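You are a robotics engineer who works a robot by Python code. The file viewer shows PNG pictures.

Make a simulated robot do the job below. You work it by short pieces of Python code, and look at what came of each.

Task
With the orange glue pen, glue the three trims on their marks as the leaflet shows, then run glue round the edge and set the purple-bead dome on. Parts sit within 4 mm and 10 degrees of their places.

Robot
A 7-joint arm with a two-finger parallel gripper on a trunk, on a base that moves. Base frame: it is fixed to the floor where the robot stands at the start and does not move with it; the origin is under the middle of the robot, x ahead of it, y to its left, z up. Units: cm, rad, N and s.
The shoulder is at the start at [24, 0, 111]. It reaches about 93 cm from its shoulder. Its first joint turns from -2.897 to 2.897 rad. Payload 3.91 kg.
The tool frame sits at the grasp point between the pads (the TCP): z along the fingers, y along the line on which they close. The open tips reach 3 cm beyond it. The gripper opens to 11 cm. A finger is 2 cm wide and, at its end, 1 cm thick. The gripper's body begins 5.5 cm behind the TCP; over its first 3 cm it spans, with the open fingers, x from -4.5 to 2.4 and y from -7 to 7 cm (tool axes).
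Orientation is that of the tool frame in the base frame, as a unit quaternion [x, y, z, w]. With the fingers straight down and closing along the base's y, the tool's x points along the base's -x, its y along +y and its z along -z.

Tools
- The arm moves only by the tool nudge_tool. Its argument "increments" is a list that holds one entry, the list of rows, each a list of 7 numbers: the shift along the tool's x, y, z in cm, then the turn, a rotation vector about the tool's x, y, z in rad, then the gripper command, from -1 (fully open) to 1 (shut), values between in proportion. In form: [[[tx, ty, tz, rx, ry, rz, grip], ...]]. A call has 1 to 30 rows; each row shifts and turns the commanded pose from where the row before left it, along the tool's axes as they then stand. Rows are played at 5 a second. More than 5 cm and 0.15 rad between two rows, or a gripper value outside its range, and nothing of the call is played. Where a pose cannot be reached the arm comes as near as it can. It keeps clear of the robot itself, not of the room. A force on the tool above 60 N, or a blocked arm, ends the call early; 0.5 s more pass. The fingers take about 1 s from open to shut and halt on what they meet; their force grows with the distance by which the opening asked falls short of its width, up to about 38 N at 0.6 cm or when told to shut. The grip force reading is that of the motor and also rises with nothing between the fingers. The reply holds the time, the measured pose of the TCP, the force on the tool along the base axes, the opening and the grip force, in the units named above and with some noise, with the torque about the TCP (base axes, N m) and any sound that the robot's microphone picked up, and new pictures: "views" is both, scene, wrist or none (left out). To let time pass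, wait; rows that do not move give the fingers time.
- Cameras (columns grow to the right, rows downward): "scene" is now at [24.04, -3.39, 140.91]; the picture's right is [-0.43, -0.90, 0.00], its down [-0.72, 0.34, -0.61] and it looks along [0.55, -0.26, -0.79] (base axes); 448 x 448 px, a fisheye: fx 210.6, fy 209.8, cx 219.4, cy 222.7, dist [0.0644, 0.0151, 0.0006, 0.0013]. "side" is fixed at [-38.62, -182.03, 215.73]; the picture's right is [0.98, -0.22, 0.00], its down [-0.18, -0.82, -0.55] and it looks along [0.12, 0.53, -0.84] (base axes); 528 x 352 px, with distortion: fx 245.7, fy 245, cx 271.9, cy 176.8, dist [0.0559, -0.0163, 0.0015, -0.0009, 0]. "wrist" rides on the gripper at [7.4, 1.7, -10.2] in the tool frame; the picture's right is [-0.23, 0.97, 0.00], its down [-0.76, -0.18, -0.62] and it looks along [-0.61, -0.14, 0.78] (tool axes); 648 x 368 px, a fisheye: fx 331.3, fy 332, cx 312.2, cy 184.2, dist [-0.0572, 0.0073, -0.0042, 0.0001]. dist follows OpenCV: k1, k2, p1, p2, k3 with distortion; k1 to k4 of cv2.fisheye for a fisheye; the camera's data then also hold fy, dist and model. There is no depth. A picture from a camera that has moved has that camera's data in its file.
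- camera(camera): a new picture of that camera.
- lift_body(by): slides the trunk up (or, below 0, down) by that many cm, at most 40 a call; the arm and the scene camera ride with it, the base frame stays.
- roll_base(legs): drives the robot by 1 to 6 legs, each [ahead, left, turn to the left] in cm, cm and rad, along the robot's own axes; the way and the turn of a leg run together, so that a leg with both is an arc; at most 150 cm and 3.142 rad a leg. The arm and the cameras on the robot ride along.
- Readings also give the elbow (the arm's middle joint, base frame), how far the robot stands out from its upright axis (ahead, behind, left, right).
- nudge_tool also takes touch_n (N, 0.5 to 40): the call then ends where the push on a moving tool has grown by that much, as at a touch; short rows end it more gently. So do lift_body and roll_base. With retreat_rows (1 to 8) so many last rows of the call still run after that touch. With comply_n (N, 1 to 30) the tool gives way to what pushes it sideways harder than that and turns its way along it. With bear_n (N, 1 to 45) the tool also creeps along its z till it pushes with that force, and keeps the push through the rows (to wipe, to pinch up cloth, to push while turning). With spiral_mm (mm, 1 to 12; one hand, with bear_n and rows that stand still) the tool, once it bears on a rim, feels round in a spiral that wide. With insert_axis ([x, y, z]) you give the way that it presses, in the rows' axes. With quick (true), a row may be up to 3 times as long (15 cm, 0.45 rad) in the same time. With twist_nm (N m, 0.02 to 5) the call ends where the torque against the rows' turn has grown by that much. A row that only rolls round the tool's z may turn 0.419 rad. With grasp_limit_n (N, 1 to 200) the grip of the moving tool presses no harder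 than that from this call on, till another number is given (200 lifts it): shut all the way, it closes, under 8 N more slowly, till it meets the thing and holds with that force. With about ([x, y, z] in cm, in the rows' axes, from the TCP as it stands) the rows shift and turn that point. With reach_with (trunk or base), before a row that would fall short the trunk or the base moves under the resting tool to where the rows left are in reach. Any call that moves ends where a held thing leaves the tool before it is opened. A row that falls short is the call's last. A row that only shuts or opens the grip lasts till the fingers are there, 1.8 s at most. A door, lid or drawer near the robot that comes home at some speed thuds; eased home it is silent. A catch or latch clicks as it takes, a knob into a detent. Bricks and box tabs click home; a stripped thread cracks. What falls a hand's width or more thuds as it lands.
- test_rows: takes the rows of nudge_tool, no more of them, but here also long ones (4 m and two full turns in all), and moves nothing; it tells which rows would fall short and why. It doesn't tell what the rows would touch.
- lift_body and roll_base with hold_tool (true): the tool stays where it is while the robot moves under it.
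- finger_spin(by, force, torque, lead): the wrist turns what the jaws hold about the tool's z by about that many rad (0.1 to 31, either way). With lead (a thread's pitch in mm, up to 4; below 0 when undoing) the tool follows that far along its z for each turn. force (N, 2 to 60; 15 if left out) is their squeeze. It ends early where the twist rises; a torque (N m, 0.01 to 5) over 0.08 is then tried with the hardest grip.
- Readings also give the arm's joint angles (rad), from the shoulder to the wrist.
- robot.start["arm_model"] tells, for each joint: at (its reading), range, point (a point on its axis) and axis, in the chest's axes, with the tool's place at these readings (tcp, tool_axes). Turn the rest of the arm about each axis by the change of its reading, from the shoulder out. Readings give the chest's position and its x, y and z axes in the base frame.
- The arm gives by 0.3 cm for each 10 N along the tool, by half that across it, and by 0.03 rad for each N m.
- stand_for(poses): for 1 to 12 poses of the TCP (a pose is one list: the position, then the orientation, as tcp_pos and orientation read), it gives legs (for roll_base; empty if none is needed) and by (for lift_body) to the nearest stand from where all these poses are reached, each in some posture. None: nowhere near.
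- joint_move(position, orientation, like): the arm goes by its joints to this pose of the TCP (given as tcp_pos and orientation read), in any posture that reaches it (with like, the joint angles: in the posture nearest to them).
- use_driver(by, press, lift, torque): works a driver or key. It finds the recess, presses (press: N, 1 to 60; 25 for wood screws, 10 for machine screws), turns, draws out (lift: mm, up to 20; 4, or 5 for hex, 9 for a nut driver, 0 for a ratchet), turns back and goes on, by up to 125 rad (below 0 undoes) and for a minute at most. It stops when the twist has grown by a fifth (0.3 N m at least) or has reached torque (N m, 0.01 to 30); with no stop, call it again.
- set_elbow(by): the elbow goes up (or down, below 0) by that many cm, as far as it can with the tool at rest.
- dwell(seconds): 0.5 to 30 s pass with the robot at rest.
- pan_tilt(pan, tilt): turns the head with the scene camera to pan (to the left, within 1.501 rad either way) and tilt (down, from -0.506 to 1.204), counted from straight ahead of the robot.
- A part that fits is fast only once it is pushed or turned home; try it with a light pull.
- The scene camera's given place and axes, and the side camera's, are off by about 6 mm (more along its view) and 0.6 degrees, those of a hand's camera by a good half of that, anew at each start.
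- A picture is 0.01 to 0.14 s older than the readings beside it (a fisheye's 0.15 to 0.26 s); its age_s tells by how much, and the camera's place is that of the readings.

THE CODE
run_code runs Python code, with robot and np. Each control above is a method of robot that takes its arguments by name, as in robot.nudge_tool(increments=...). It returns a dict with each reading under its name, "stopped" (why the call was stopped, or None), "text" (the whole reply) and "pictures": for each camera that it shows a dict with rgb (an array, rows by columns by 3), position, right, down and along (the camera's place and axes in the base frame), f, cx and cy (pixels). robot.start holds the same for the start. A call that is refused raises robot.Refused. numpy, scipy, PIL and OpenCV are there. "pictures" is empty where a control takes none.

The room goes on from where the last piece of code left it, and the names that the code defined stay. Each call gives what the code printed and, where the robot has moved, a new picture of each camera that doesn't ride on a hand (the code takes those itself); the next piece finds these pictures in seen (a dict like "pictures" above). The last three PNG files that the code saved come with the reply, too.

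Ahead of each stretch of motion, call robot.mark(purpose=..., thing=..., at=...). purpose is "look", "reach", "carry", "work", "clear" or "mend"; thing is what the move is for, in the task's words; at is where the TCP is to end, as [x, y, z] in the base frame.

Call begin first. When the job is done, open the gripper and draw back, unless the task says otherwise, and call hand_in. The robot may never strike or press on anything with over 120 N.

Request:
begin()

```text
The code runs in /workdir/runs/start0.
time_s: 0.0
tcp_pos: [46.89, 11.06, 107.02]
orientation: [-0.001, 1.0, 0.0, 0.0]
force: [-0.8, 0.1, 0.0]
moment: [0.01, 0.03, 0.01]
finger_gap: 11.02
finger_force: 0.0
joint angles: [0.913, 1.874, -1.052, 2.473, -0.981, 1.628, -1.482]
elbow: [47.11, -24.74, 123.16]
trunk travel left (down, up): [-62.5, 5.7]
robot x, y, heading: [0.31, 0.36, -0.002]
stands out: [55.0, 34.0, 34.0, 34.0]
chest position: [14.1, 0.03, 110.98]
chest axes: [[1.0, 0.0, 0.0], [0.0, 1.0, 0.0], [0.0, 0.0, 1.0]]
head pan, tilt: [-0.449, 0.916]
at 0 s; pictures: scene, side
```

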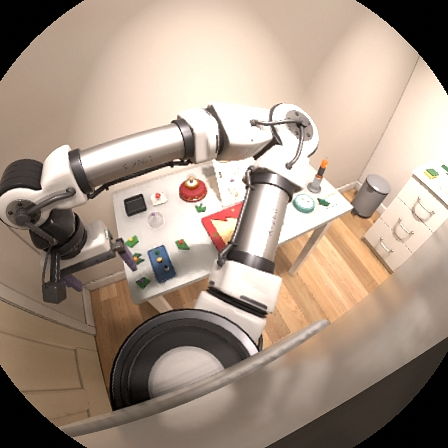

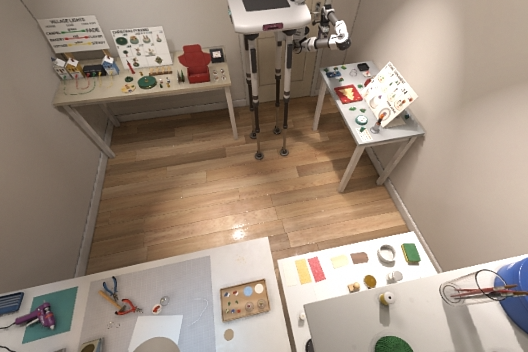

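```python
import cv2, json
from PIL import Image
print(robot.start.keys())
for k,v in robot.start.items():
    if k not in('pictures','text'): print(k,v)
def save(p,name,s=1,box=None):
    a=p['rgb'] if isinstance(p,dict) else p
    if box: a=a[box[1]:box[3],box[0]:box[2]]
    a=cv2.resize(np.ascontiguousarray(a),None,fx=s,fy=s,interpolation=cv2.INTER_CUBIC)
    Image.fromarray(a).save(name)
P=robot.start['pictures']
for k in P: print(k,{a:b for a,b in P[k].items() if a!='rgb'})
save(P['scene'],'a.png',4,(100,130,370,320))
save(P['side'],'b.png',7,(300,40,440,170))
r=robot.camera(camera='wrist')
print(r['text'])
w=r['pictures']['wrist']
print({a:b for a,b in w.items() if a!='rgb'})
save(w,'c.png',2)
```

```text
dict_keys(['stopped', 'text', 'time_s', 'tcp_pos', 'orientation', 'force', 'moment', 'finger_gap', 'finger_force', 'joint angles', 'elbow', 'trunk travel left (down, up)', 'robot x, y, heading', 'stands out', 'chest position', 'chest axes', 'head pan, tilt', 'pictures', 'arm_model'])
stopped None
time_s 0.0
tcp_pos [46.89, 11.06, 107.02]
orientation [-0.001, 1.0, 0.0, 0.0]
force [-0.8, 0.1, 0.0]
moment [0.01, 0.03, 0.01]
finger_gap 11.02
finger_force 0.0
joint angles [0.913, 1.874, -1.052, 2.473, -0.981, 1.628, -1.482]
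elbow [47.11, -24.74, 123.16]
trunk travel left (down, up) [-62.5, 5.7]
robot x, y, heading [0.31, 0.36, -0.002]
stands out [55.0, 34.0, 34.0, 34.0]
chest position [14.1, 0.03, 110.98]
chest axes [[1.0, 0.0, 0.0], [0.0, 1.0, 0.0], [0.0, 0.0, 1.0]]
head pan, tilt [-0.449, 0.916]
arm_model {'at': [0.91246, 1.87431, -1.05296, 2.47331, -0.98018, 1.62892, -1.48196], 'range': [[-2.86234, 2.86234], [-1.15192, 2.16421], [-2.56563, 2.56563], [0.03491, 2.56563], [-2.86234, 2.86234], [-2.00713, 2.00713], [-3.00197, 3.00197]], 'point': [[10.0, 0.0, 10.0], [10.0, 0.0, 0.0], [16.31, -8.15, 3.23], [33.12, -24.88, 12.43], [35.03, -13.28, 15.06], [32.87, 11.06, 16.48], [32.87, 11.06, 9.48]], 'axis': [[0.0, 0.0, -1.0], [-0.791, -0.6118, 0.0], [0.5839, -0.7548, 0.2989], [-0.5505, -0.0975, 0.8291], [-0.0885, 0.9944, 0.0581], [-0.9961, -0.0887, 0.0], [0.0, 0.0, -1.0]], 'slides': [False, False, False, False, False, False, False], 'tcp': [32.87, 11.06, -4.02], 'tool_axes': [[-1.0, 0.0, 0.0], [0.0, 1.0, 0.0], [0.0, 0.0, -1.0]]}
scene {'position': array([ 24.04,  -3.39, 140.91]), 'right': array([-0.4332, -0.9013,  0.    ]), 'down': array([-0.7154,  0.3438, -0.6083]), 'along': array([ 0.5483, -0.2635, -0.7937]), 'f': 210.6, 'cx': 219.4, 'cy': 222.7, 'fy': 209.8, 'dist': array([0.0644, 0.0151, 0.0006, 0.0013]), 'model': 'fisheye', 'age_s': 0.208}
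wrist {'position': array([ 39.42,  12.87, 117.22]), 'right': array([2.273e-01, 9.738e-01, 7.000e-04]), 'down': array([ 0.7618, -0.1782,  0.6228]), 'along': array([ 0.6066, -0.141 , -0.7823]), 'f': 331.3, 'cx': 312.2, 'cy': 184.2, 'fy': 332.0, 'dist': array([-0.0572,  0.0073, -0.0042,  0.0001]), 'model': 'fisheye', 'age_s': 0.206}
side {'position': array([ -38.62, -182.03,  215.73]), 'right': array([ 0.9761, -0.2174,  0.    ]), 'down': array([-0.1822, -0.8179, -0.5458]), 'along': array([ 0.1187,  0.5328, -0.8379]), 'f': 245.7, 'cx': 271.9, 'cy': 176.8, 'fy': 245.0, 'dist': array([ 0.0559, -0.0163,  0.0015, -0.0009,  0.    ]), 'model': 'radial', 'age_s': 0.109}
taken
{'position': array([ 39.42,  12.87, 117.22]), 'right': array([2.273e-01, 9.738e-01, 7.000e-04]), 'down': array([ 0.7618, -0.1782,  0.6228]), 'along': array([ 0.6066, -0.141 , -0.7823]), 'f': 331.3, 'cx': 312.2, 'cy': 184.2, 'fy': 332.0, 'dist': array([-0.0572,  0.0073, -0.0042,  0.0001]), 'model': 'fisheye', 'age_s': 0.206}
at 0 s; pictures: a.png, b.png, c.png
```

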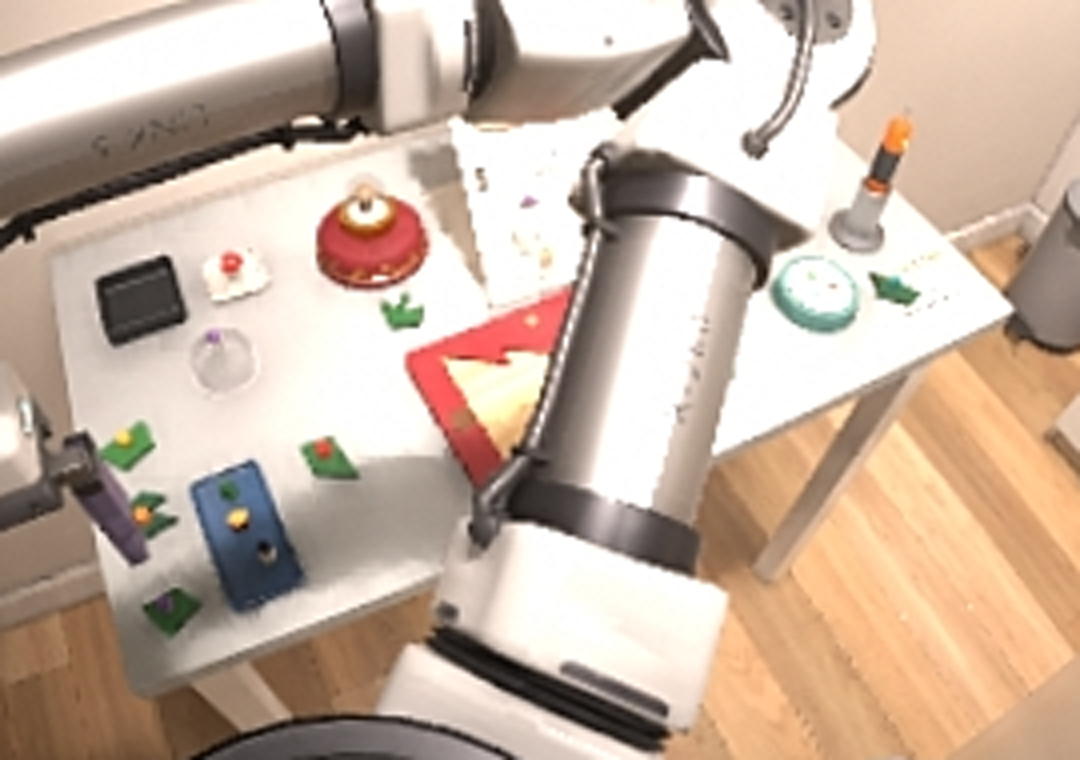

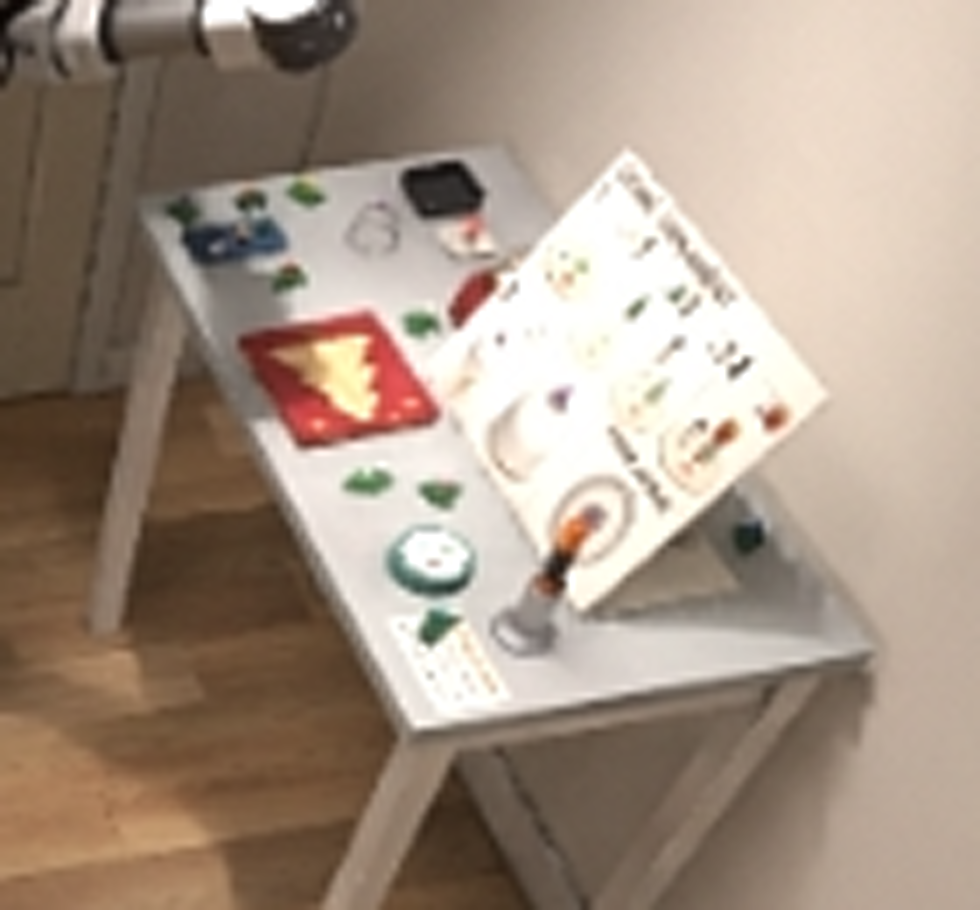

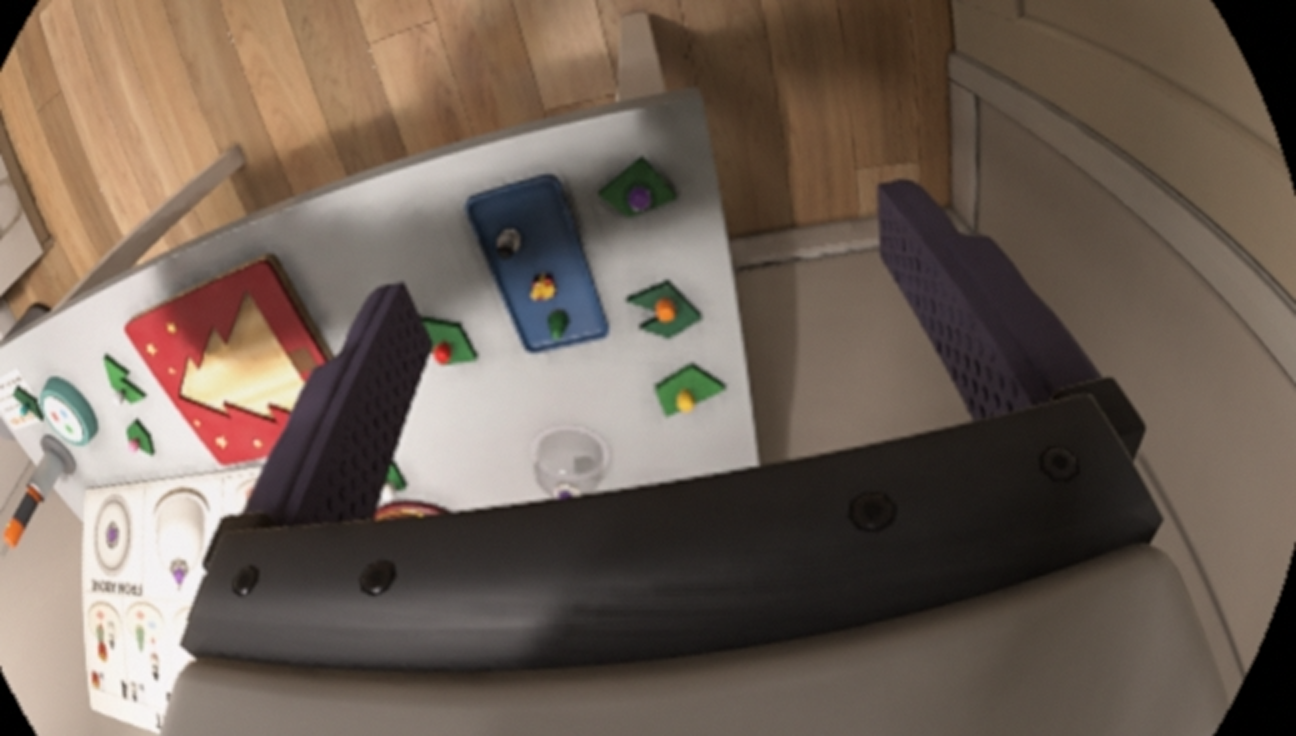

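```python
from scipy.spatial.transform import Rotation as Rot
from scipy.optimize import least_squares
def K(p): return np.array([[p['f'],0,p['cx']],[0,p['fy'],p['cy']],[0,0,1.]])
def RM(p): return np.array([p['right'],p['down'],p['along']],float)
def ray(p,uv):
    uv=np.array(uv,float).reshape(-1,1,2)
    if p['model']=='fisheye':
        xy=np.stack([(uv[:,0,0]-p['cx'])/p['f'],(uv[:,0,1]-p['cy'])/p['fy']],1)
        td=np.linalg.norm(xy,axis=1); th=td.copy(); k=p['dist']
        for _ in range(20):
            f=th*(1+k[0]*th**2+k[1]*th**4+k[2]*th**6+k[3]*th**8)-td
            df=1+3*k[0]*th**2+5*k[1]*th**4+7*k[2]*th**6+9*k[3]*th**8
            th-=f/df
        d=np.concatenate([xy/np.maximum(td,1e-9)[:,None]*np.sin(th)[:,None],np.cos(th)[:,None]],1)
    else:
        n=cv2.undistortPoints(uv,K(p),np.array(p['dist']))[:,0]
        d=np.concatenate([n,np.ones((len(n),1))],1); d/=np.linalg.norm(d,axis=1)[:,None]
    d=d@RM(p); d/=np.linalg.norm(d,axis=1)[:,None]
    return d[0] if len(d)==1 else d
def proj(p,X):
    X=np.array(X,float).reshape(-1,3); c=(X-p['position'])@RM(p).T
    if p['model']=='fisheye':
        r=np.hypot(c[:,0],c[:,1]); th=np.arctan2(r,c[:,2]); k=p['dist']
        td=th*(1+k[0]*th**2+k[1]*th**4+k[2]*th**6+k[3]*th**8)
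        uv=np.stack([p['f']*td*c[:,0]/np.maximum(r,1e-9)+p['cx'],p['fy']*td*c[:,1]/np.maximum(r,1e-9)+p['cy']],1)
    else:
        uv=cv2.projectPoints(c,np.zeros(3),np.zeros(3),K(p),np.array(p['dist']))[0][:,0]
    return uv[0] if len(uv)==1 else uv
def onz(p,uv,z):
    d=np.atleast_2d(ray(p,uv)); t=(z-p['position'][2])/d[:,2]; X=p['position']+d*t[:,None]
    return X[0] if len(X)==1 else X
def tri(obs):
    A=np.zeros((3,3));b=np.zeros(3)
    for p,uv in obs:
        d=ray(p,uv);M=np.eye(3)-np.outer(d,d);A+=M;b+=M@p['position']
    X=np.linalg.solve(A,b)
    return X.round(2),[np.round(proj(p,X)-uv,1).tolist() for p,uv in obs]
S0=P['scene'];D0=P['side'];W0=w
def sa(x,y): return (100+(x+.5)/4-.5,130+(y+.5)/4-.5)
def sb(x,y): return (300+(x+.5)/7-.5,40+(y+.5)/7-.5)
def sc(x,y): return ((x+.5)/2-.5,(y+.5)/2-.5)
pts={'corner near-left':[(S0,sa(137,693)),(D0,sb(140,205)),(W0,sc(697,92))],
'corner near-right':[(S0,sa(1012,310)),(D0,sb(412,737))],
'corner far-left':[(S0,sa(50,252)),(D0,sb(503,147))],
'purple':[(S0,sa(165,603)),(W0,sc(638,199))],
'yellow bead':[(S0,sa(124,438)),(W0,sc(685,401))],
'red bead':[(S0,sa(323,448)),(W0,sc(442,353))],
'trim yellow':[(S0,sa(238,519)),(W0,sc(543,287))],
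'trim green':[(S0,sa(229,489)),(W0,sc(557,323))],
'trim bw':[(S0,sa(267,553)),(W0,sc(508,242))],
'dome bead':[(S0,sa(213,337)),(W0,sc(566,493))],
'base':[(S0,sa(817,287)),(D0,sb(432,555)),(W0,sc(64,412))],
'pen top':[(S0,sa(901,122)),(D0,sb(580,522)),(W0,sc(10,541))],
'pen stand':[(S0,sa(856,232)),(D0,sb(525,630)),(W0,sc(58,455))],
'leaf TL':[(D0,sb(628,148))],
'leaf BL':[(S0,sa(492,307)),(D0,sb(428,380))],
'leaf BR':[(W0,sc(86,487)),(D0,sb(578,610))],
'leaf TR':[(W0,sc(92,712)),(D0,sb(830,397))],
}
for k,v in pts.items():
    if len(v)>1: print(k,*tri(v))
```

```text
corner near-left [50.81 14.35 76.72] [[-1.6, 1.6], [0.0, 0.1], [-3.9, 3.2]]
corner near-right [ 48.66 -81.2   78.51] [[0.4, 1.2], [0.8, -0.3]]
corner far-left [100.72  11.92  80.03] [[0.9, 1.8], [0.8, -0.9]]
purple [57.57  9.53 76.39] [[0.1, 1.1], [-0.2, 2.8]]
yellow bead [77.29  9.45 74.66] [[0.3, 0.4], [0.5, 1.1]]
red bead [66.22 -8.14 76.89] [[0.3, 0.8], [0.3, 1.9]]
trim yellow [62.94  1.26 76.03] [[0.3, 0.9], [0.2, 2.3]]
trim green [66.75  1.17 75.27] [[0.3, 0.8], [0.3, 2.1]]
trim bw [58.68 -0.08 76.12] [[0.2, 1.0], [0.0, 2.4]]
dome bead [81.91 -2.3  78.91] [[0.3, 0.4], [0.5, 1.1]]
base [ 60.24 -58.56  79.92] [[-1.7, 2.5], [0.8, 0.1], [-3.0, 1.9]]
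pen top [ 66.32 -70.21  93.93] [[-2.2, 2.1], [1.0, -0.1], [-3.4, 0.5]]
pen stand [ 66.22 -70.23  78.69] [[-1.9, 1.5], [0.9, -0.0], [-3.1, 0.0]]
leaf BL [ 73.18 -28.67  78.43] [[0.6, 1.6], [0.8, -0.5]]
leaf BR [ 72.68 -68.32  78.35] [[-0.0, -0.1], [0.1, -0.1]]
leaf TR [ 87.91 -68.79 104.38] [[-0.5, -1.7], [0.6, -0.6]]
at 0 s; pictures: none, as the robot has not moved
```

```python
q=[0,1,0,0]
print(robot.stand_for(poses=[[66,-70,90]+q,[60,-58.5,82]+q,[62,1,78]+q,[82,-2,80]+q,[66,-70,105]+q])['text'])
robot.mark(purpose="reach",thing="orange glue pen",at=[52,-22,107])
r=robot.roll_base(legs=[[5,-33,0]])
print(r['text'])
S1=r['pictures']['scene']
W1=robot.camera(camera='wrist')['pictures']['wrist']
save(W1,'c.png',2); save(S1,'a.png',2)
```

```text
legs: [[15.0, -22.5, 0.0]]
by: 0.0
time_s: 3.2
tcp_pos: [51.81, -21.81, 107.13]
orientation: [-0.001, 1.0, 0.0, 0.0]
force: [0.3, -0.9, -0.9]
moment: [-0.01, -0.01, -0.01]
finger_gap: 11.02
finger_force: 0.0
joint angles: [0.913, 1.874, -1.052, 2.473, -0.981, 1.628, -1.482]
elbow: [52.11, -57.95, 123.32]
trunk travel left (down, up): [-62.5, 5.7]
robot x, y, heading: [4.78, -32.87, -0.0]
stands out: [55.0, 34.0, 34.0, 34.0]
chest position: [18.92, -32.91, 110.99]
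chest axes: [[1.0, 0.0001, 0.0001], [-0.0001, 1.0, -0.0004], [-0.0001, 0.0004, 1.0]]
head pan, tilt: [-0.449, 0.916]
at 3 s; pictures: scene, side, c.png, a.png
```

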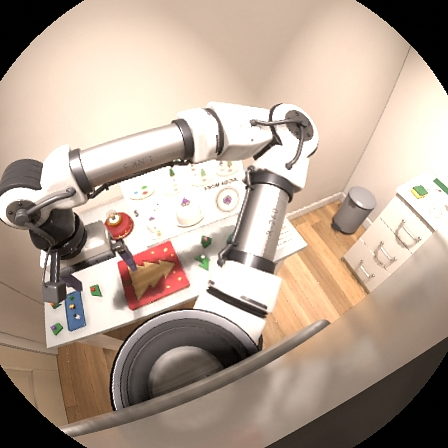

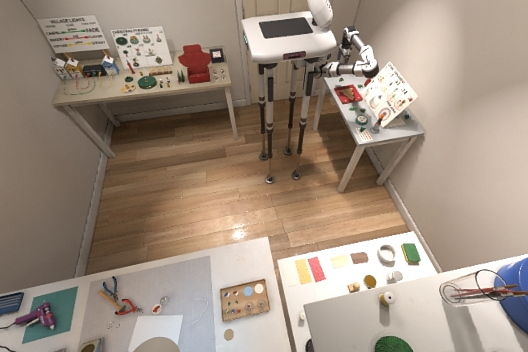

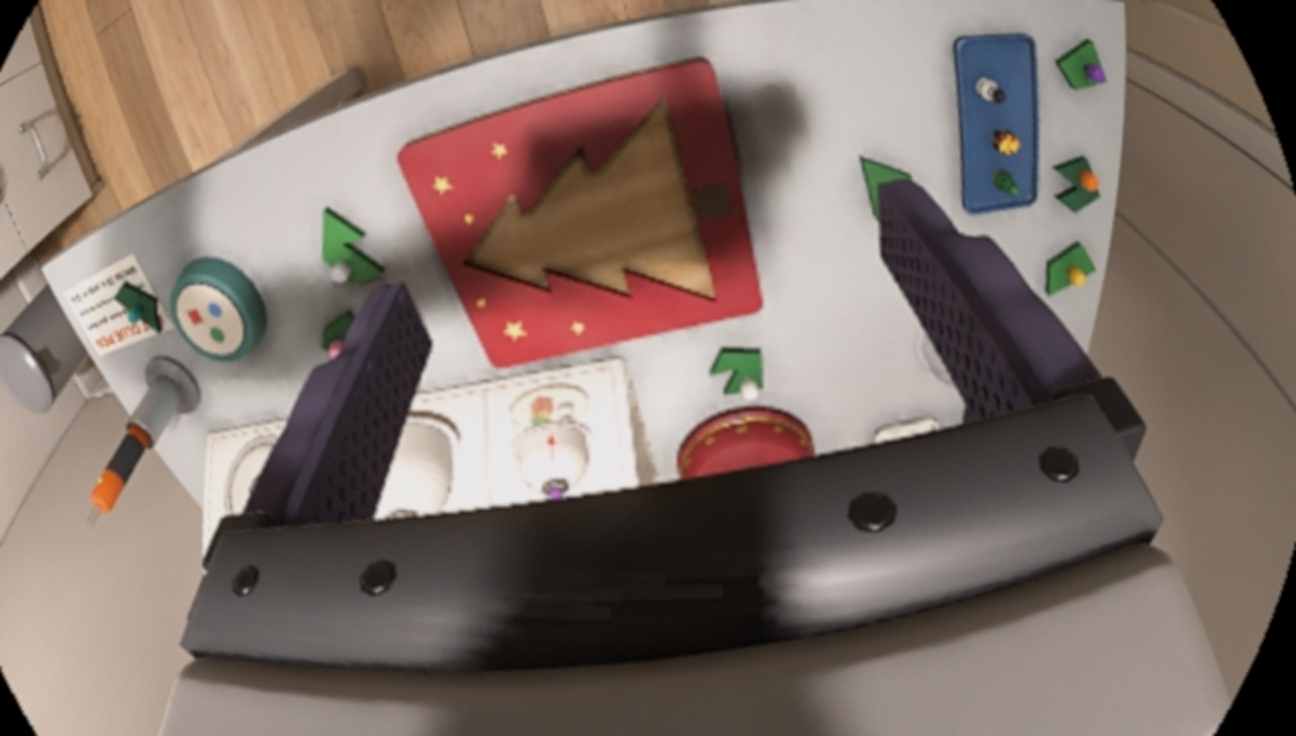

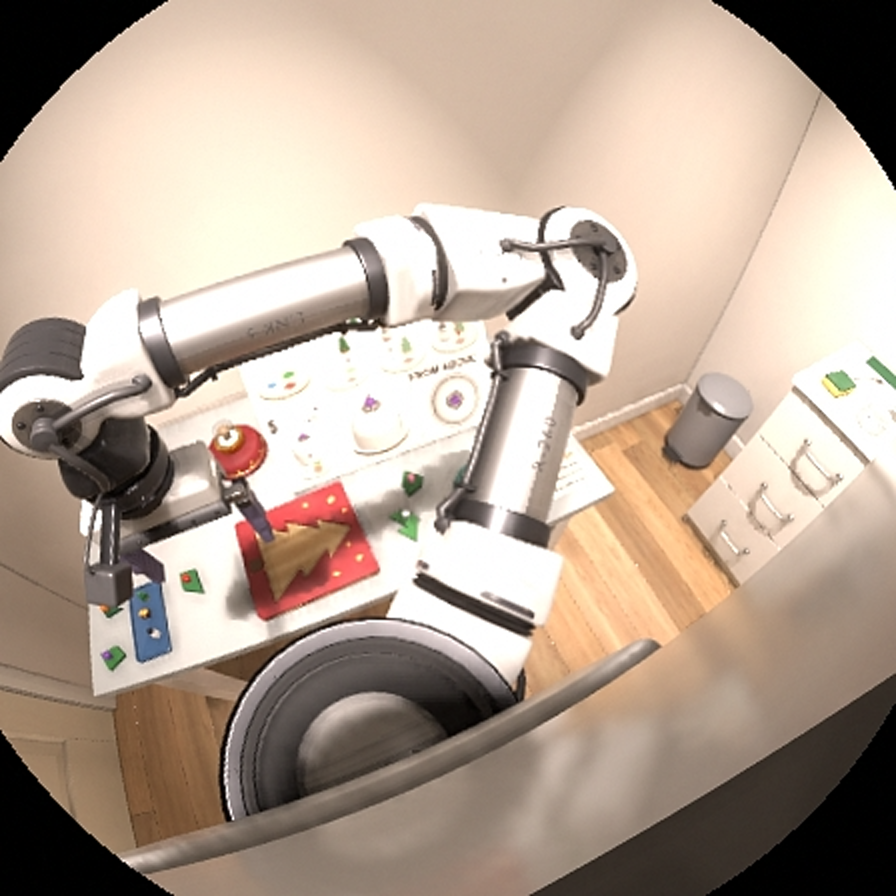

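```python
from scipy.spatial.transform import Slerp
R0=Rot.from_quat([0,1,0,0])
def ori(yaw=0,tilt=0,roll=0):
    # yaw about base z (deg), tilt: fingers forward (deg)
    return Rot.from_euler('z',yaw,degrees=True)*Rot.from_euler('y',-tilt,degrees=True)*Rot.from_euler('x',roll,degrees=True)*R0
st={'p':np.array(r['tcp_pos'],float),'R':Rot.from_quat(r['orientation']),'g':-1.0,'last':r}
def gcmd(gap): return float(np.clip(1-2*gap/11.0,-1,1))
def upd(r):
    st['p']=np.array(r['tcp_pos'],float); st['R']=Rot.from_quat(r['orientation']); st['last']=r
def poses_to_rows(poses,p0=None,Rr=None):
    p=st['p'] if p0 is None else p0; R=st['R'] if Rr is None else Rr
    rows=[]
    for (pp,RR,g) in poses:
        t=R.inv().apply(np.array(pp)-p); rv=(R.inv()*RR).as_rotvec()
        rows.append([float(x) for x in list(t)+list(rv)+[g]]); p=np.array(pp,float);R=RR
    return rows
def path(wps,step=3.5,astep=0.12,rad=3.0,ease=True,n=None):
    # wps: list of (pos,R or None,g or None); rounded corners, eased speed
    ps=[st['p']];Rs=[st['R']];gs=[st['g']]
    for p,R,g in wps:
        ps.append(np.array(p,float));Rs.append(Rs[-1] if R is None else R);gs.append(gs[-1] if g is None else g)
    L=[max(np.linalg.norm(ps[i+1]-ps[i])/step,(Rs[i].inv()*Rs[i+1]).magnitude()/astep,1e-3) for i in range(len(ps)-1)]
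    s=np.concatenate([[0],np.cumsum(L)]);sl=Slerp(s,Rot.concatenate(Rs));ps=np.array(ps)
    def lin(u): return np.array([np.interp(u,s,ps[:,k]) for k in range(3)])
    def pos(u):
        for i in range(1,len(ps)-1):
            la=np.linalg.norm(ps[i]-ps[i-1]);lb=np.linalg.norm(ps[i+1]-ps[i])
            if la<1e-6 or lb<1e-6: continue
            a=min(rad,la*.5)/la*L[i-1];b=min(rad,lb*.5)/lb*L[i]
            if s[i]-a<u<s[i]+b:
                t=(u-(s[i]-a))/(a+b);A=lin(s[i]-a);B=lin(s[i]+b)
                return (1-t)**2*A+2*t*(1-t)*ps[i]+t*t*B
        return lin(u)
    T=s[-1]
    N=n or int(np.ceil(T+(1.5 if ease and T>1.5 else 0)))
    N=max(N,1)
    if ease and N>=4:
        v=np.ones(N);v[0]=.5;v[-1]=.35;v[-2]=.75
    else: v=np.ones(N)
    us=np.minimum(np.cumsum(v)/v.sum()*T,T)
    return [(pos(u),sl([u])[0],float(np.interp(u,s,gs))) for u in us]
def brief(r):
    print({k:r.get(k) for k in ['stopped','time_s','tcp_pos','orientation','force','moment','finger_gap','finger_force','joint angles','elbow','chest position']})
    extra=[l for l in r['text'].split('\n') if not any(l.startswith(k) for k in ['time_s','tcp_pos','orientation','force:','moment','finger_gap','finger_force','joint angles','elbow','trunk travel','robot x','stands out','chest','head pan'])]
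    if extra: print(extra)
def play(poses,views=None,quiet=False,**kw):
    rows=poses_to_rows(poses)
    assert len(rows)<=30,len(rows)
    if views: kw['views']=views
    r=robot.nudge_tool(increments=[rows],**kw)
    upd(r); st['g']=poses[-1][2]
    if not quiet: brief(r)
    return r
def test(poses):
    print(robot.test_rows(increments=[poses_to_rows(poses)])['text'])
def wpic(): return robot.camera(camera='wrist')['pictures']['wrist']
ps=path([([61,-46,105],ori(0,30),None)])
print(len(ps)); test(ps)
```

```text
9
would fall short: row 4, 5, 6, 7, 8 (row 4: joint 4 at its end (1 is at the shoulder); short by 2.2 cm and 0.052 rad; another posture of the arm reaches the last pose; with reach_with the robot looks for a place from which the rows are in reach)
at 3 s; pictures: scene, side
```

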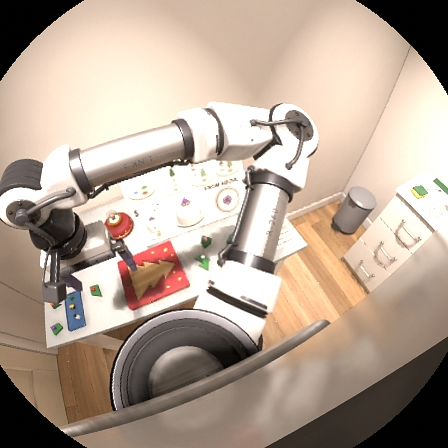

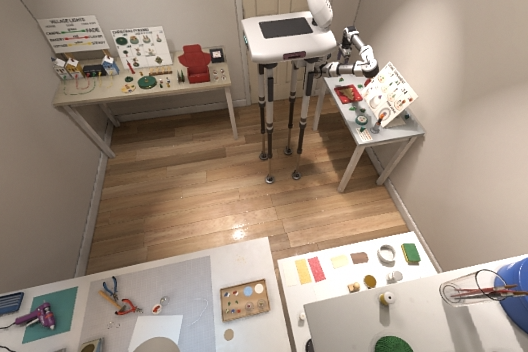

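```python
AM=robot.start['arm_model']
def fk(q,chest):
    R=Rot.identity();t=np.zeros(3);pts=[]
    for i in range(7):
        a=np.array(AM['axis'][i]);p=np.array(AM['point'][i]);pts.append(R.apply(p)+t+chest)
        Ri=Rot.from_rotvec(a/np.linalg.norm(a)*(q[i]-AM['at'][i]));ti=p-Ri.apply(p)
        t=R.apply(ti)+t;R=R*Ri
    return R.apply(AM['tcp'])+t+chest,R*Rot.from_matrix(np.array(AM['tool_axes']).T),np.array(pts)
ch=np.array(r['chest position']);q=np.array(r['joint angles'])
print(fk(q,ch))
q2=q.copy();q2[3]=2.5656;pp=fk(q2,ch)[2];print(np.linalg.norm(pp[5]-pp[1]))
for tgt,mid in [([65,-47,105],[63,-31,106]),([64,-48,106],[61,-31,107])]:
    ps=path([(mid,ori(0,12),None),(tgt,ori(0,28),None)],rad=8)
    print(len(ps)); test(ps)
```

```text
(array([ 51.81874167, -21.82943327, 106.99734294]), Rotation.from_matrix(array([[-9.99999099e-01,  5.16321552e-04,  1.23948111e-03],
                            [ 5.18756274e-04,  9.99997935e-01,  1.96479086e-03],
                            [-1.23846409e-03,  1.96543208e-03, -9.99997302e-01]])), array([[ 28.92      , -32.91      , 120.99      ],
       [ 28.92      , -32.91      , 110.99      ],
       [ 35.22620995, -41.06419819, 114.21680461],
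       [ 52.02704983, -57.80586336, 123.41231584],
       [ 53.94163588, -46.20941279, 126.05460549],
       [ 51.79333231, -21.86971148, 127.49728762],
       [ 51.80200868, -21.85595795, 120.49730651]]))
27.21867967691965
11
every row is in reach
11
every row is in reach
at 3 s; pictures: scene, side
```

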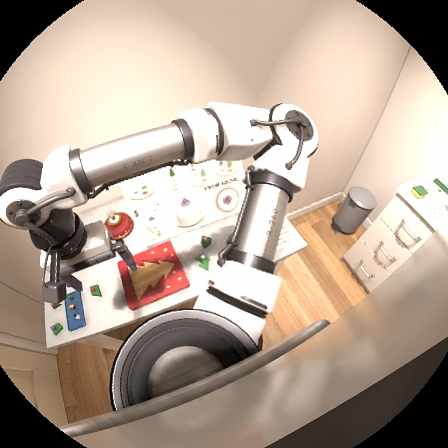

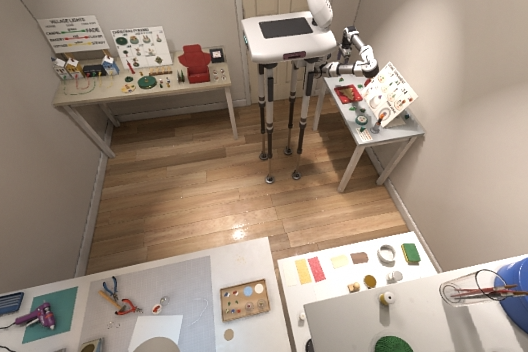

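```python
robot.mark(purpose="look",thing="leaflet",at=[64,-46,106])
ps=path([([61,-31,107],ori(0,12),None),([64,-46,106],ori(0,28),None)],rad=8)
r=play(ps)
W2=wpic()
save(W2['rgb'][::-1,::-1],'c.png',2.5)
```

```text
{'stopped': None, 'time_s': 5.7, 'tcp_pos': [63.81, -46.16, 105.89], 'orientation': [0.0, 0.97, -0.001, 0.241], 'force': [0.0, 0.1, 0.6], 'moment': [-0.04, -0.05, -0.02], 'finger_gap': 11.02, 'finger_force': 0.1, 'joint angles': [1.641, 1.517, -1.093, 2.438, -1.588, 1.578, -2.361], 'elbow': [29.68, -69.29, 110.95], 'chest position': [18.85, -32.92, 110.92]}
["joints allow a turn about the tool's z of: [5.411, -0.524]"]
at 6 s; pictures: scene, side, c.png
```

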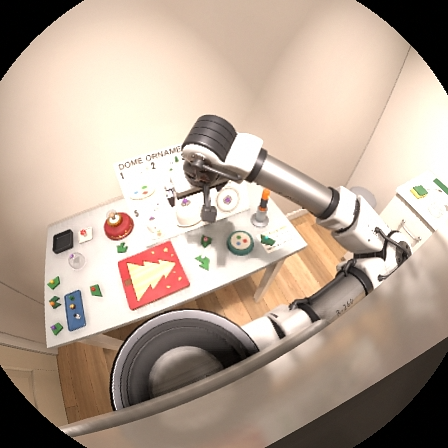

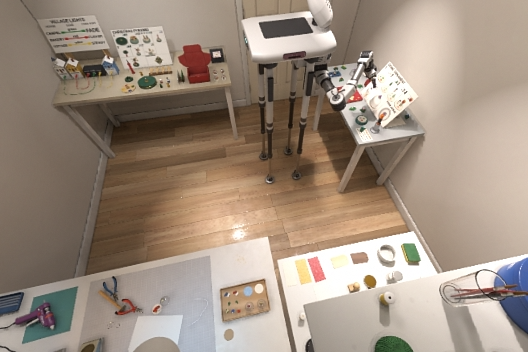

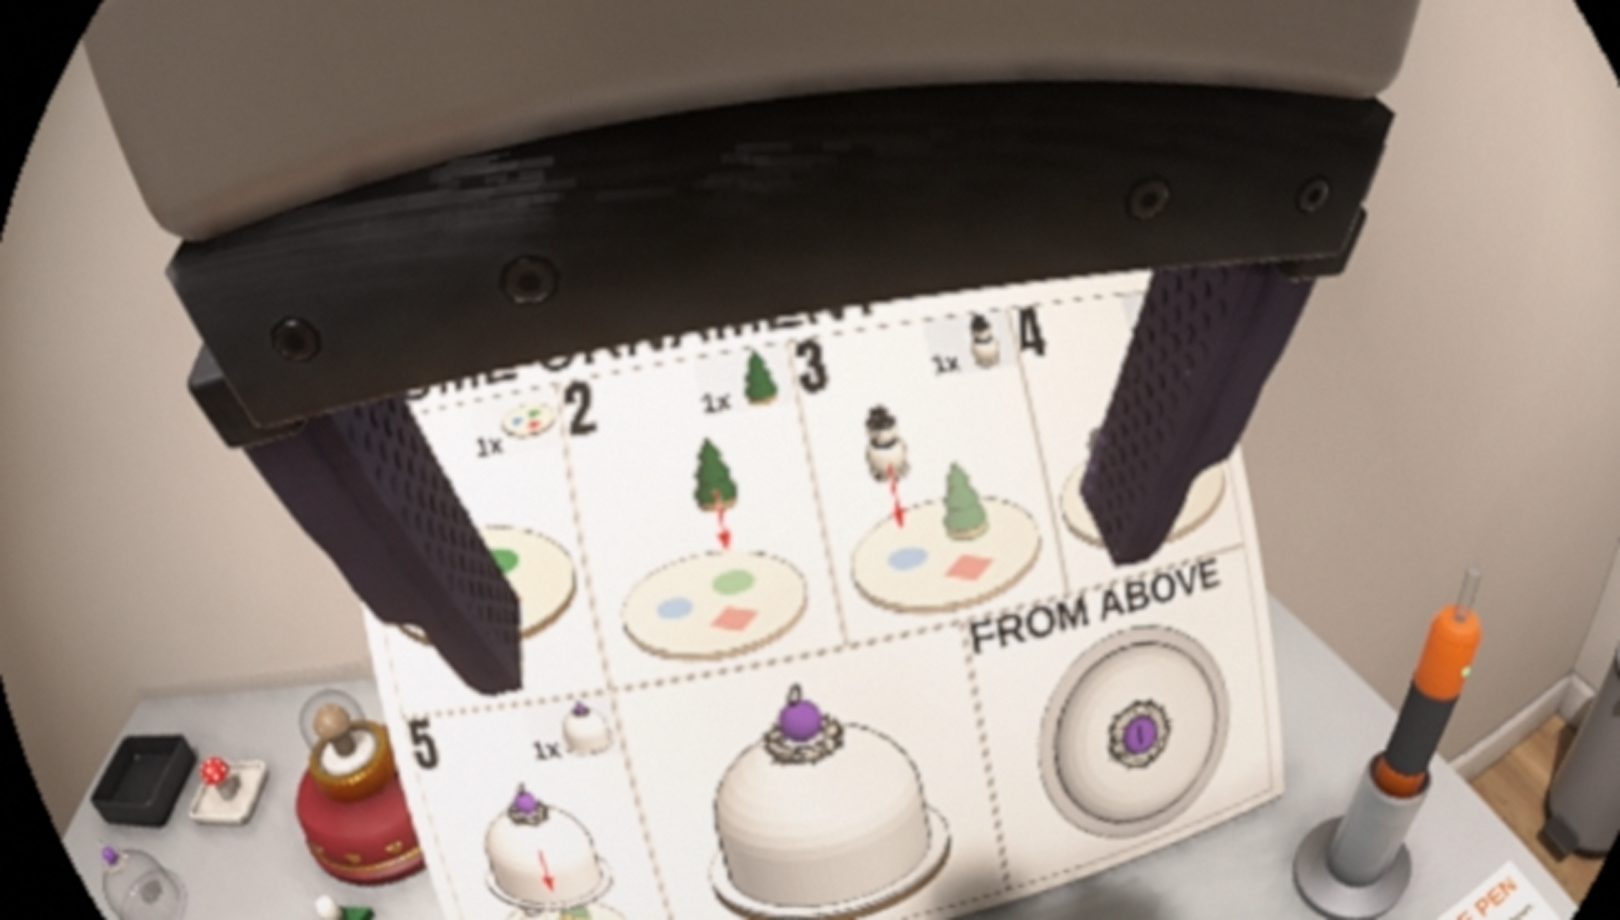

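```python
S2=seen['scene'];D2=seen['side']
def avgpic(cam,n=6):
    ps=[robot.camera(camera=cam)['pictures'][cam] for _ in range(n)]
    p=dict(ps[-1]);p['rgb']=np.mean([x['rgb'].astype(float) for x in ps],0).round().astype(np.uint8)
    p['position']=np.mean([x['position'] for x in ps],0)
    return p
def ortho(p,c,half,res,z=None,ex=(0,-1,0),ey=(-1,0,0)):
    # picture of a plane round c; right = ex, down = ey
    hx,hy=(half,half) if np.isscalar(half) else half
    u=np.arange(-hx,hx,res);v=np.arange(-hy,hy,res);U,V=np.meshgrid(u,v)
    X=np.array(c,float)+U[...,None]*np.array(ex,float)+V[...,None]*np.array(ey,float)
    uv=proj(p,X.reshape(-1,3)).reshape(U.shape+(2,)).astype(np.float32)
    return cv2.remap(p['rgb'],uv[...,0],uv[...,1],cv2.INTER_CUBIC)
W2=avgpic('wrist');S2=avgpic('scene')
save(W2['rgb'][::-1,::-1],'a.png',5,(230,105,500,280))
save(ortho(S2,[58,-66,76.5],(18,13),0.035),'b.png')
save(ortho(W1,[58,-66,76.5],(18,13),0.035),'c.png')
```

```text
at 6 s; pictures: a.png, b.png, c.png
```

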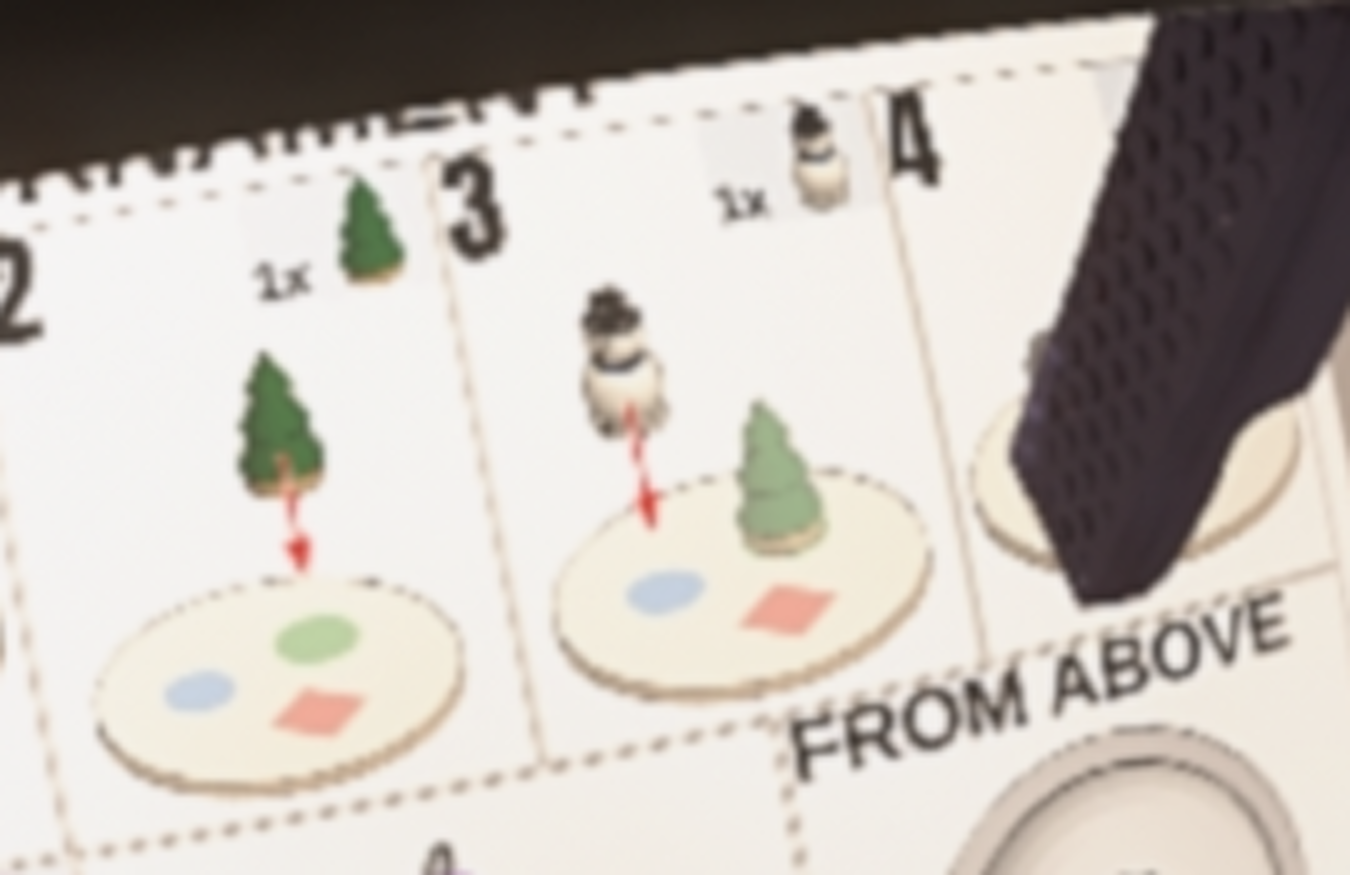

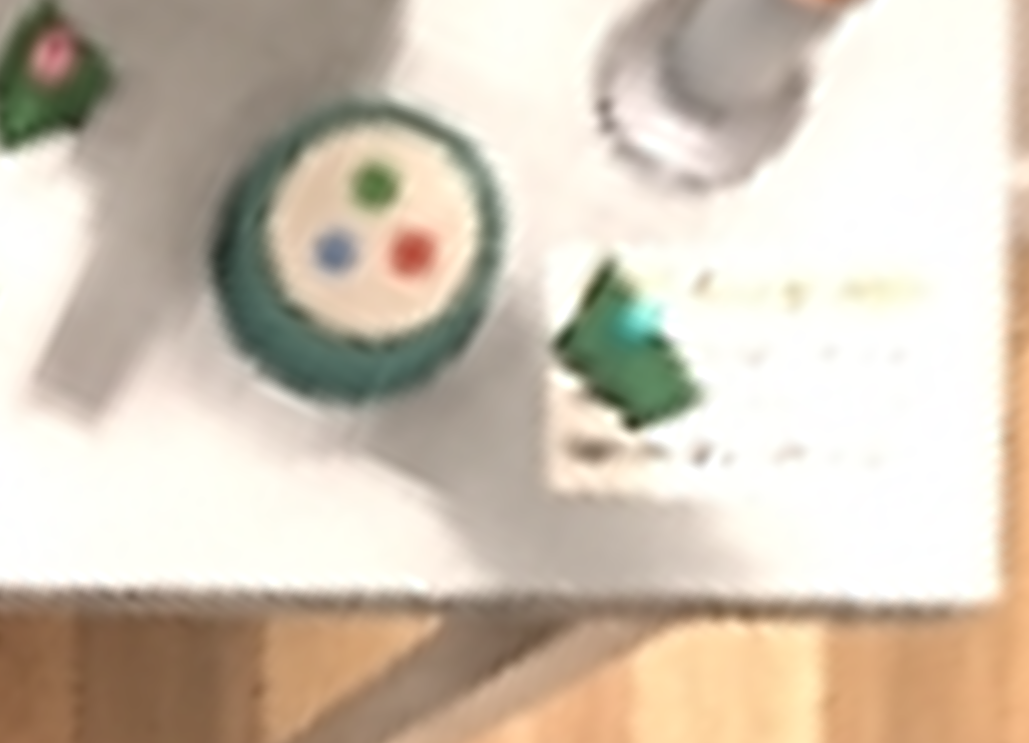

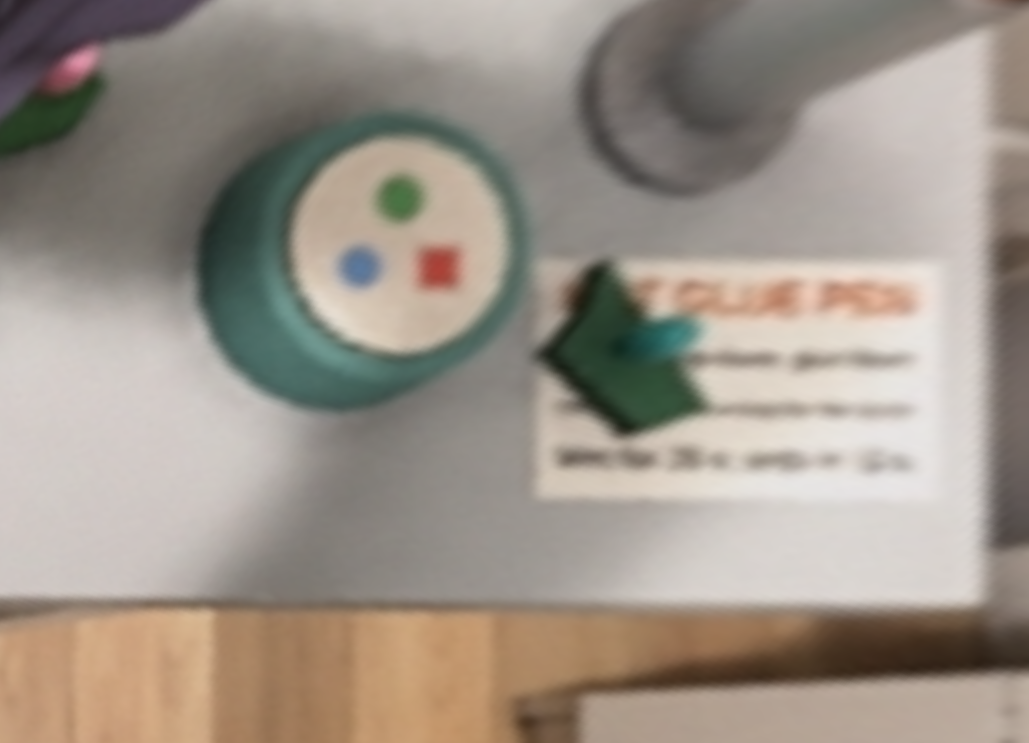

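```python
def fl(x,y,s=2.5): return (647-((x+.5)/s-.5),367-((y+.5)/s-.5))
save(W2['rgb'][::-1,::-1],'a.png',6,(500,215,620,368))
save(W1['rgb'],'b.png',7,(10,110,150,275))
print('stick top',tri([(W2,fl(1473,570)),(W1,sc(90,524)),(W0,sc(2,556))]))
print('orange top',tri([(W2,fl(1460,612)),(W1,sc(101,505))]))
print('stand foot',tri([(W2,fl(1352,868)),(W1,sc(174,385))]))
print('stand top',tri([(W2,fl(1402,775)),(W1,sc(140,432))]))
print('dome bead',tri([(W2,fl(110,856)),(W0,sc(566,493))]))
for n,a,b in [('purple',(638,199),(1096,73)),('yellow',(685,401),(1077,276)),('orange',(666,311),(1090,181)),('gift',(543,287),(1008,143)),('tree',(557,323),(1006,182)),('snow hat',(506,249),(997,95)),('red corner1',(272,258),(710,60)),('red corner2',(125,327),(398,155)),('green mark',(74,426),(218,335)),('red mark',(56,411),(195,317))]:
    print(n,*tri([(W0,sc(*a)),(W1,sc(*b))]))
```

```text
stick top (array([ 67.28, -70.7 ,  95.46]), [[-0.5, -0.6], [0.1, 0.1], [0.0, 0.3]])
orange top (array([ 67.93, -71.83,  92.72]), [[-0.4, -0.6], [0.2, 0.5]])
stand foot (array([ 67.17, -70.32,  77.69]), [[0.2, 0.2], [-0.1, -0.1]])
stand top (array([ 67.15, -70.86,  84.38]), [[-0.2, -0.2], [0.1, 0.2]])
dome bead (array([77.38, -0.79, 82.73]), [[0.0, -0.0], [0.0, 0.0]])
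purple [55.43  9.97 80.39] [[0.0, 0.0], [0.0, -0.0]]
yellow [72.12  9.87 80.24] [[0.1, 0.2], [-0.0, -0.2]]
orange [63.89 10.01 80.24] [[-0.0, -0.1], [0.1, 0.1]]
gift [60.56  2.38 79.71] [[0.2, 0.5], [-0.1, -0.5]]
tree [63.64  2.42 79.53] [[0.0, 0.1], [0.0, -0.1]]
snow hat [56.83  1.1  80.42] [[0.1, 0.3], [-0.1, -0.3]]
red corner1 [ 53.13 -17.    78.75] [[-0.1, -0.3], [0.2, 0.3]]
red corner2 [ 53.99 -37.04  79.09] [[0.1, 0.2], [-0.1, -0.3]]
green mark [ 63.54 -60.67  77.68] [[0.0, 0.1], [-0.1, -0.1]]
red mark [ 60.7  -61.46  78.26] [[0.4, 0.8], [-0.6, -1.2]]
at 6 s; pictures: a.png, b.png
```

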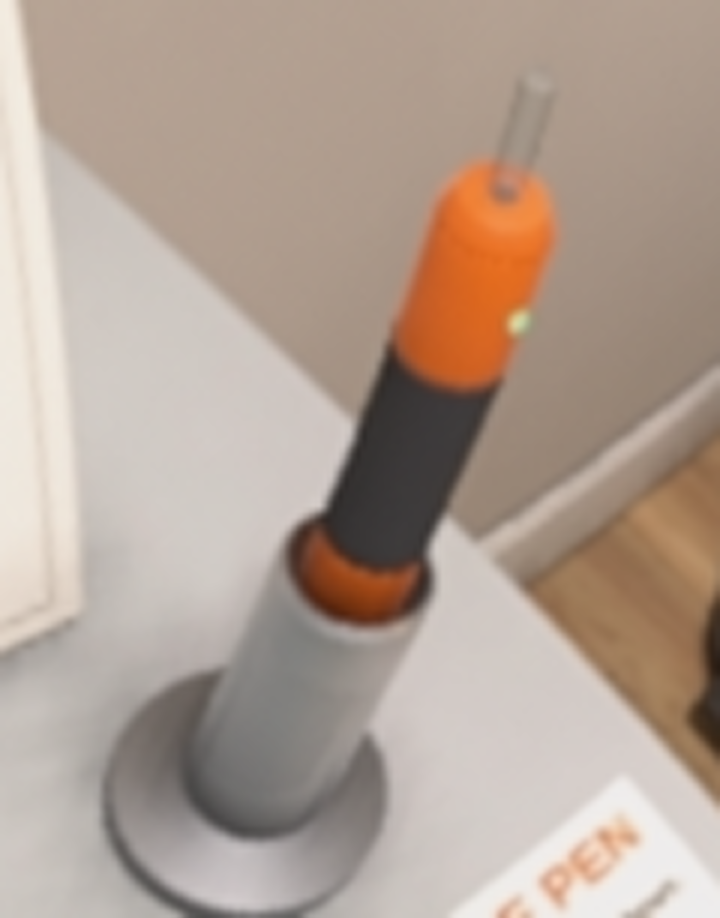

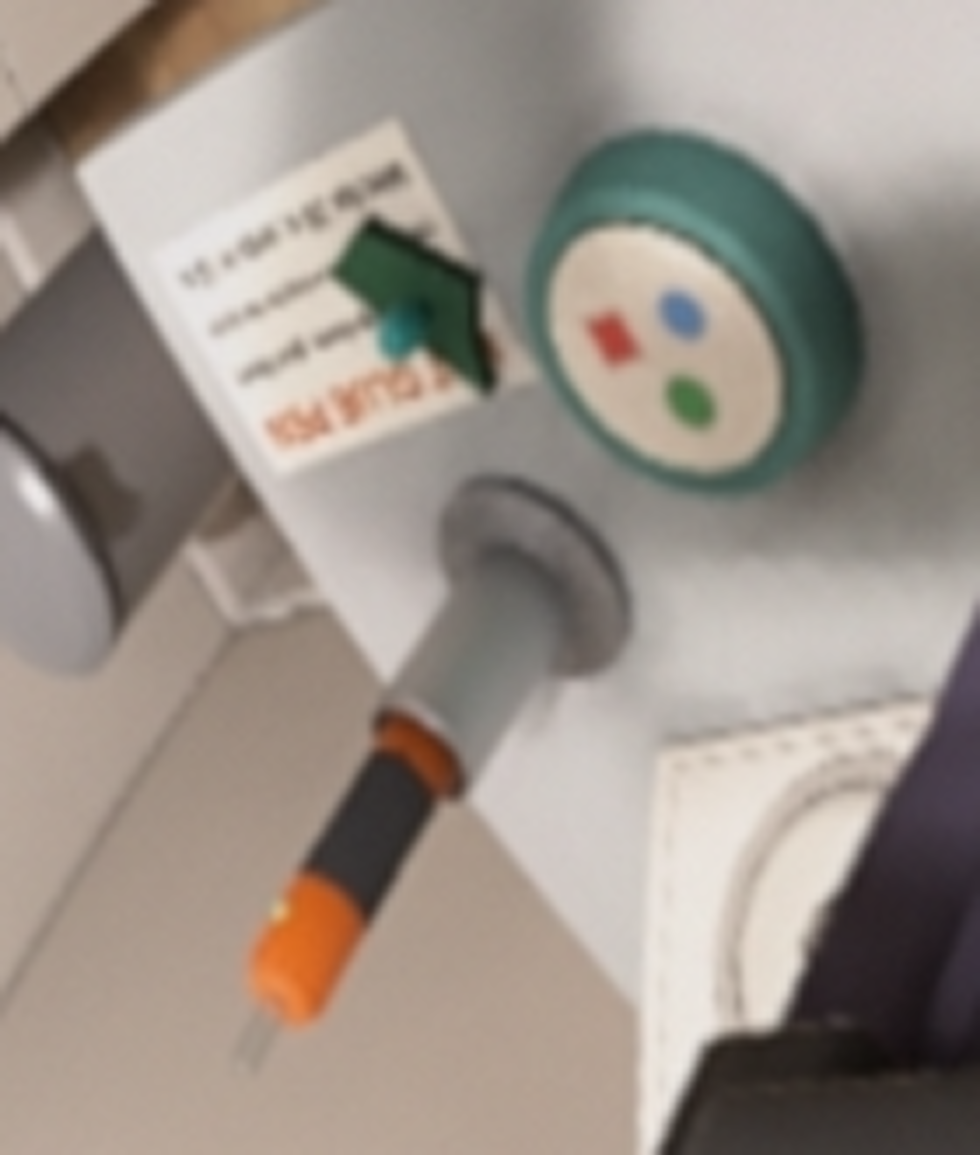

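```python
robot.mark(purpose="reach",thing="orange glue pen",at=[56,-65,94])
ps=path([([56,-65,94],ori(0,0),None)])
t=robot.test_rows(increments=[poses_to_rows(ps)])['text'];print(t)
if 'every row' in t:
    r=play(ps)
    W3=avgpic('wrist')
    save(W3['rgb'][::-1,::-1],'c.png',2.5)
    save(ortho(W3,[58,-66,77.6],(16,11),0.022),'b.png')
```

```text
every row is in reach
{'stopped': None, 'time_s': 7.8, 'tcp_pos': [56.0, -64.88, 93.91], 'orientation': [0.0, 1.0, 0.001, 0.002], 'force': [0.2, -0.4, -1.0], 'moment': [0.02, 0.02, 0.0], 'finger_gap': 11.02, 'finger_force': 0.1, 'joint angles': [1.909, 1.513, -1.438, 2.1, -1.553, 1.707, -2.955], 'elbow': [20.05, -67.77, 109.24], 'chest position': [18.92, -33.05, 110.79]}
["joints allow a turn about the tool's z of: [5.934, 0.0]"]
at 8 s; pictures: scene, side, c.png, b.png
```

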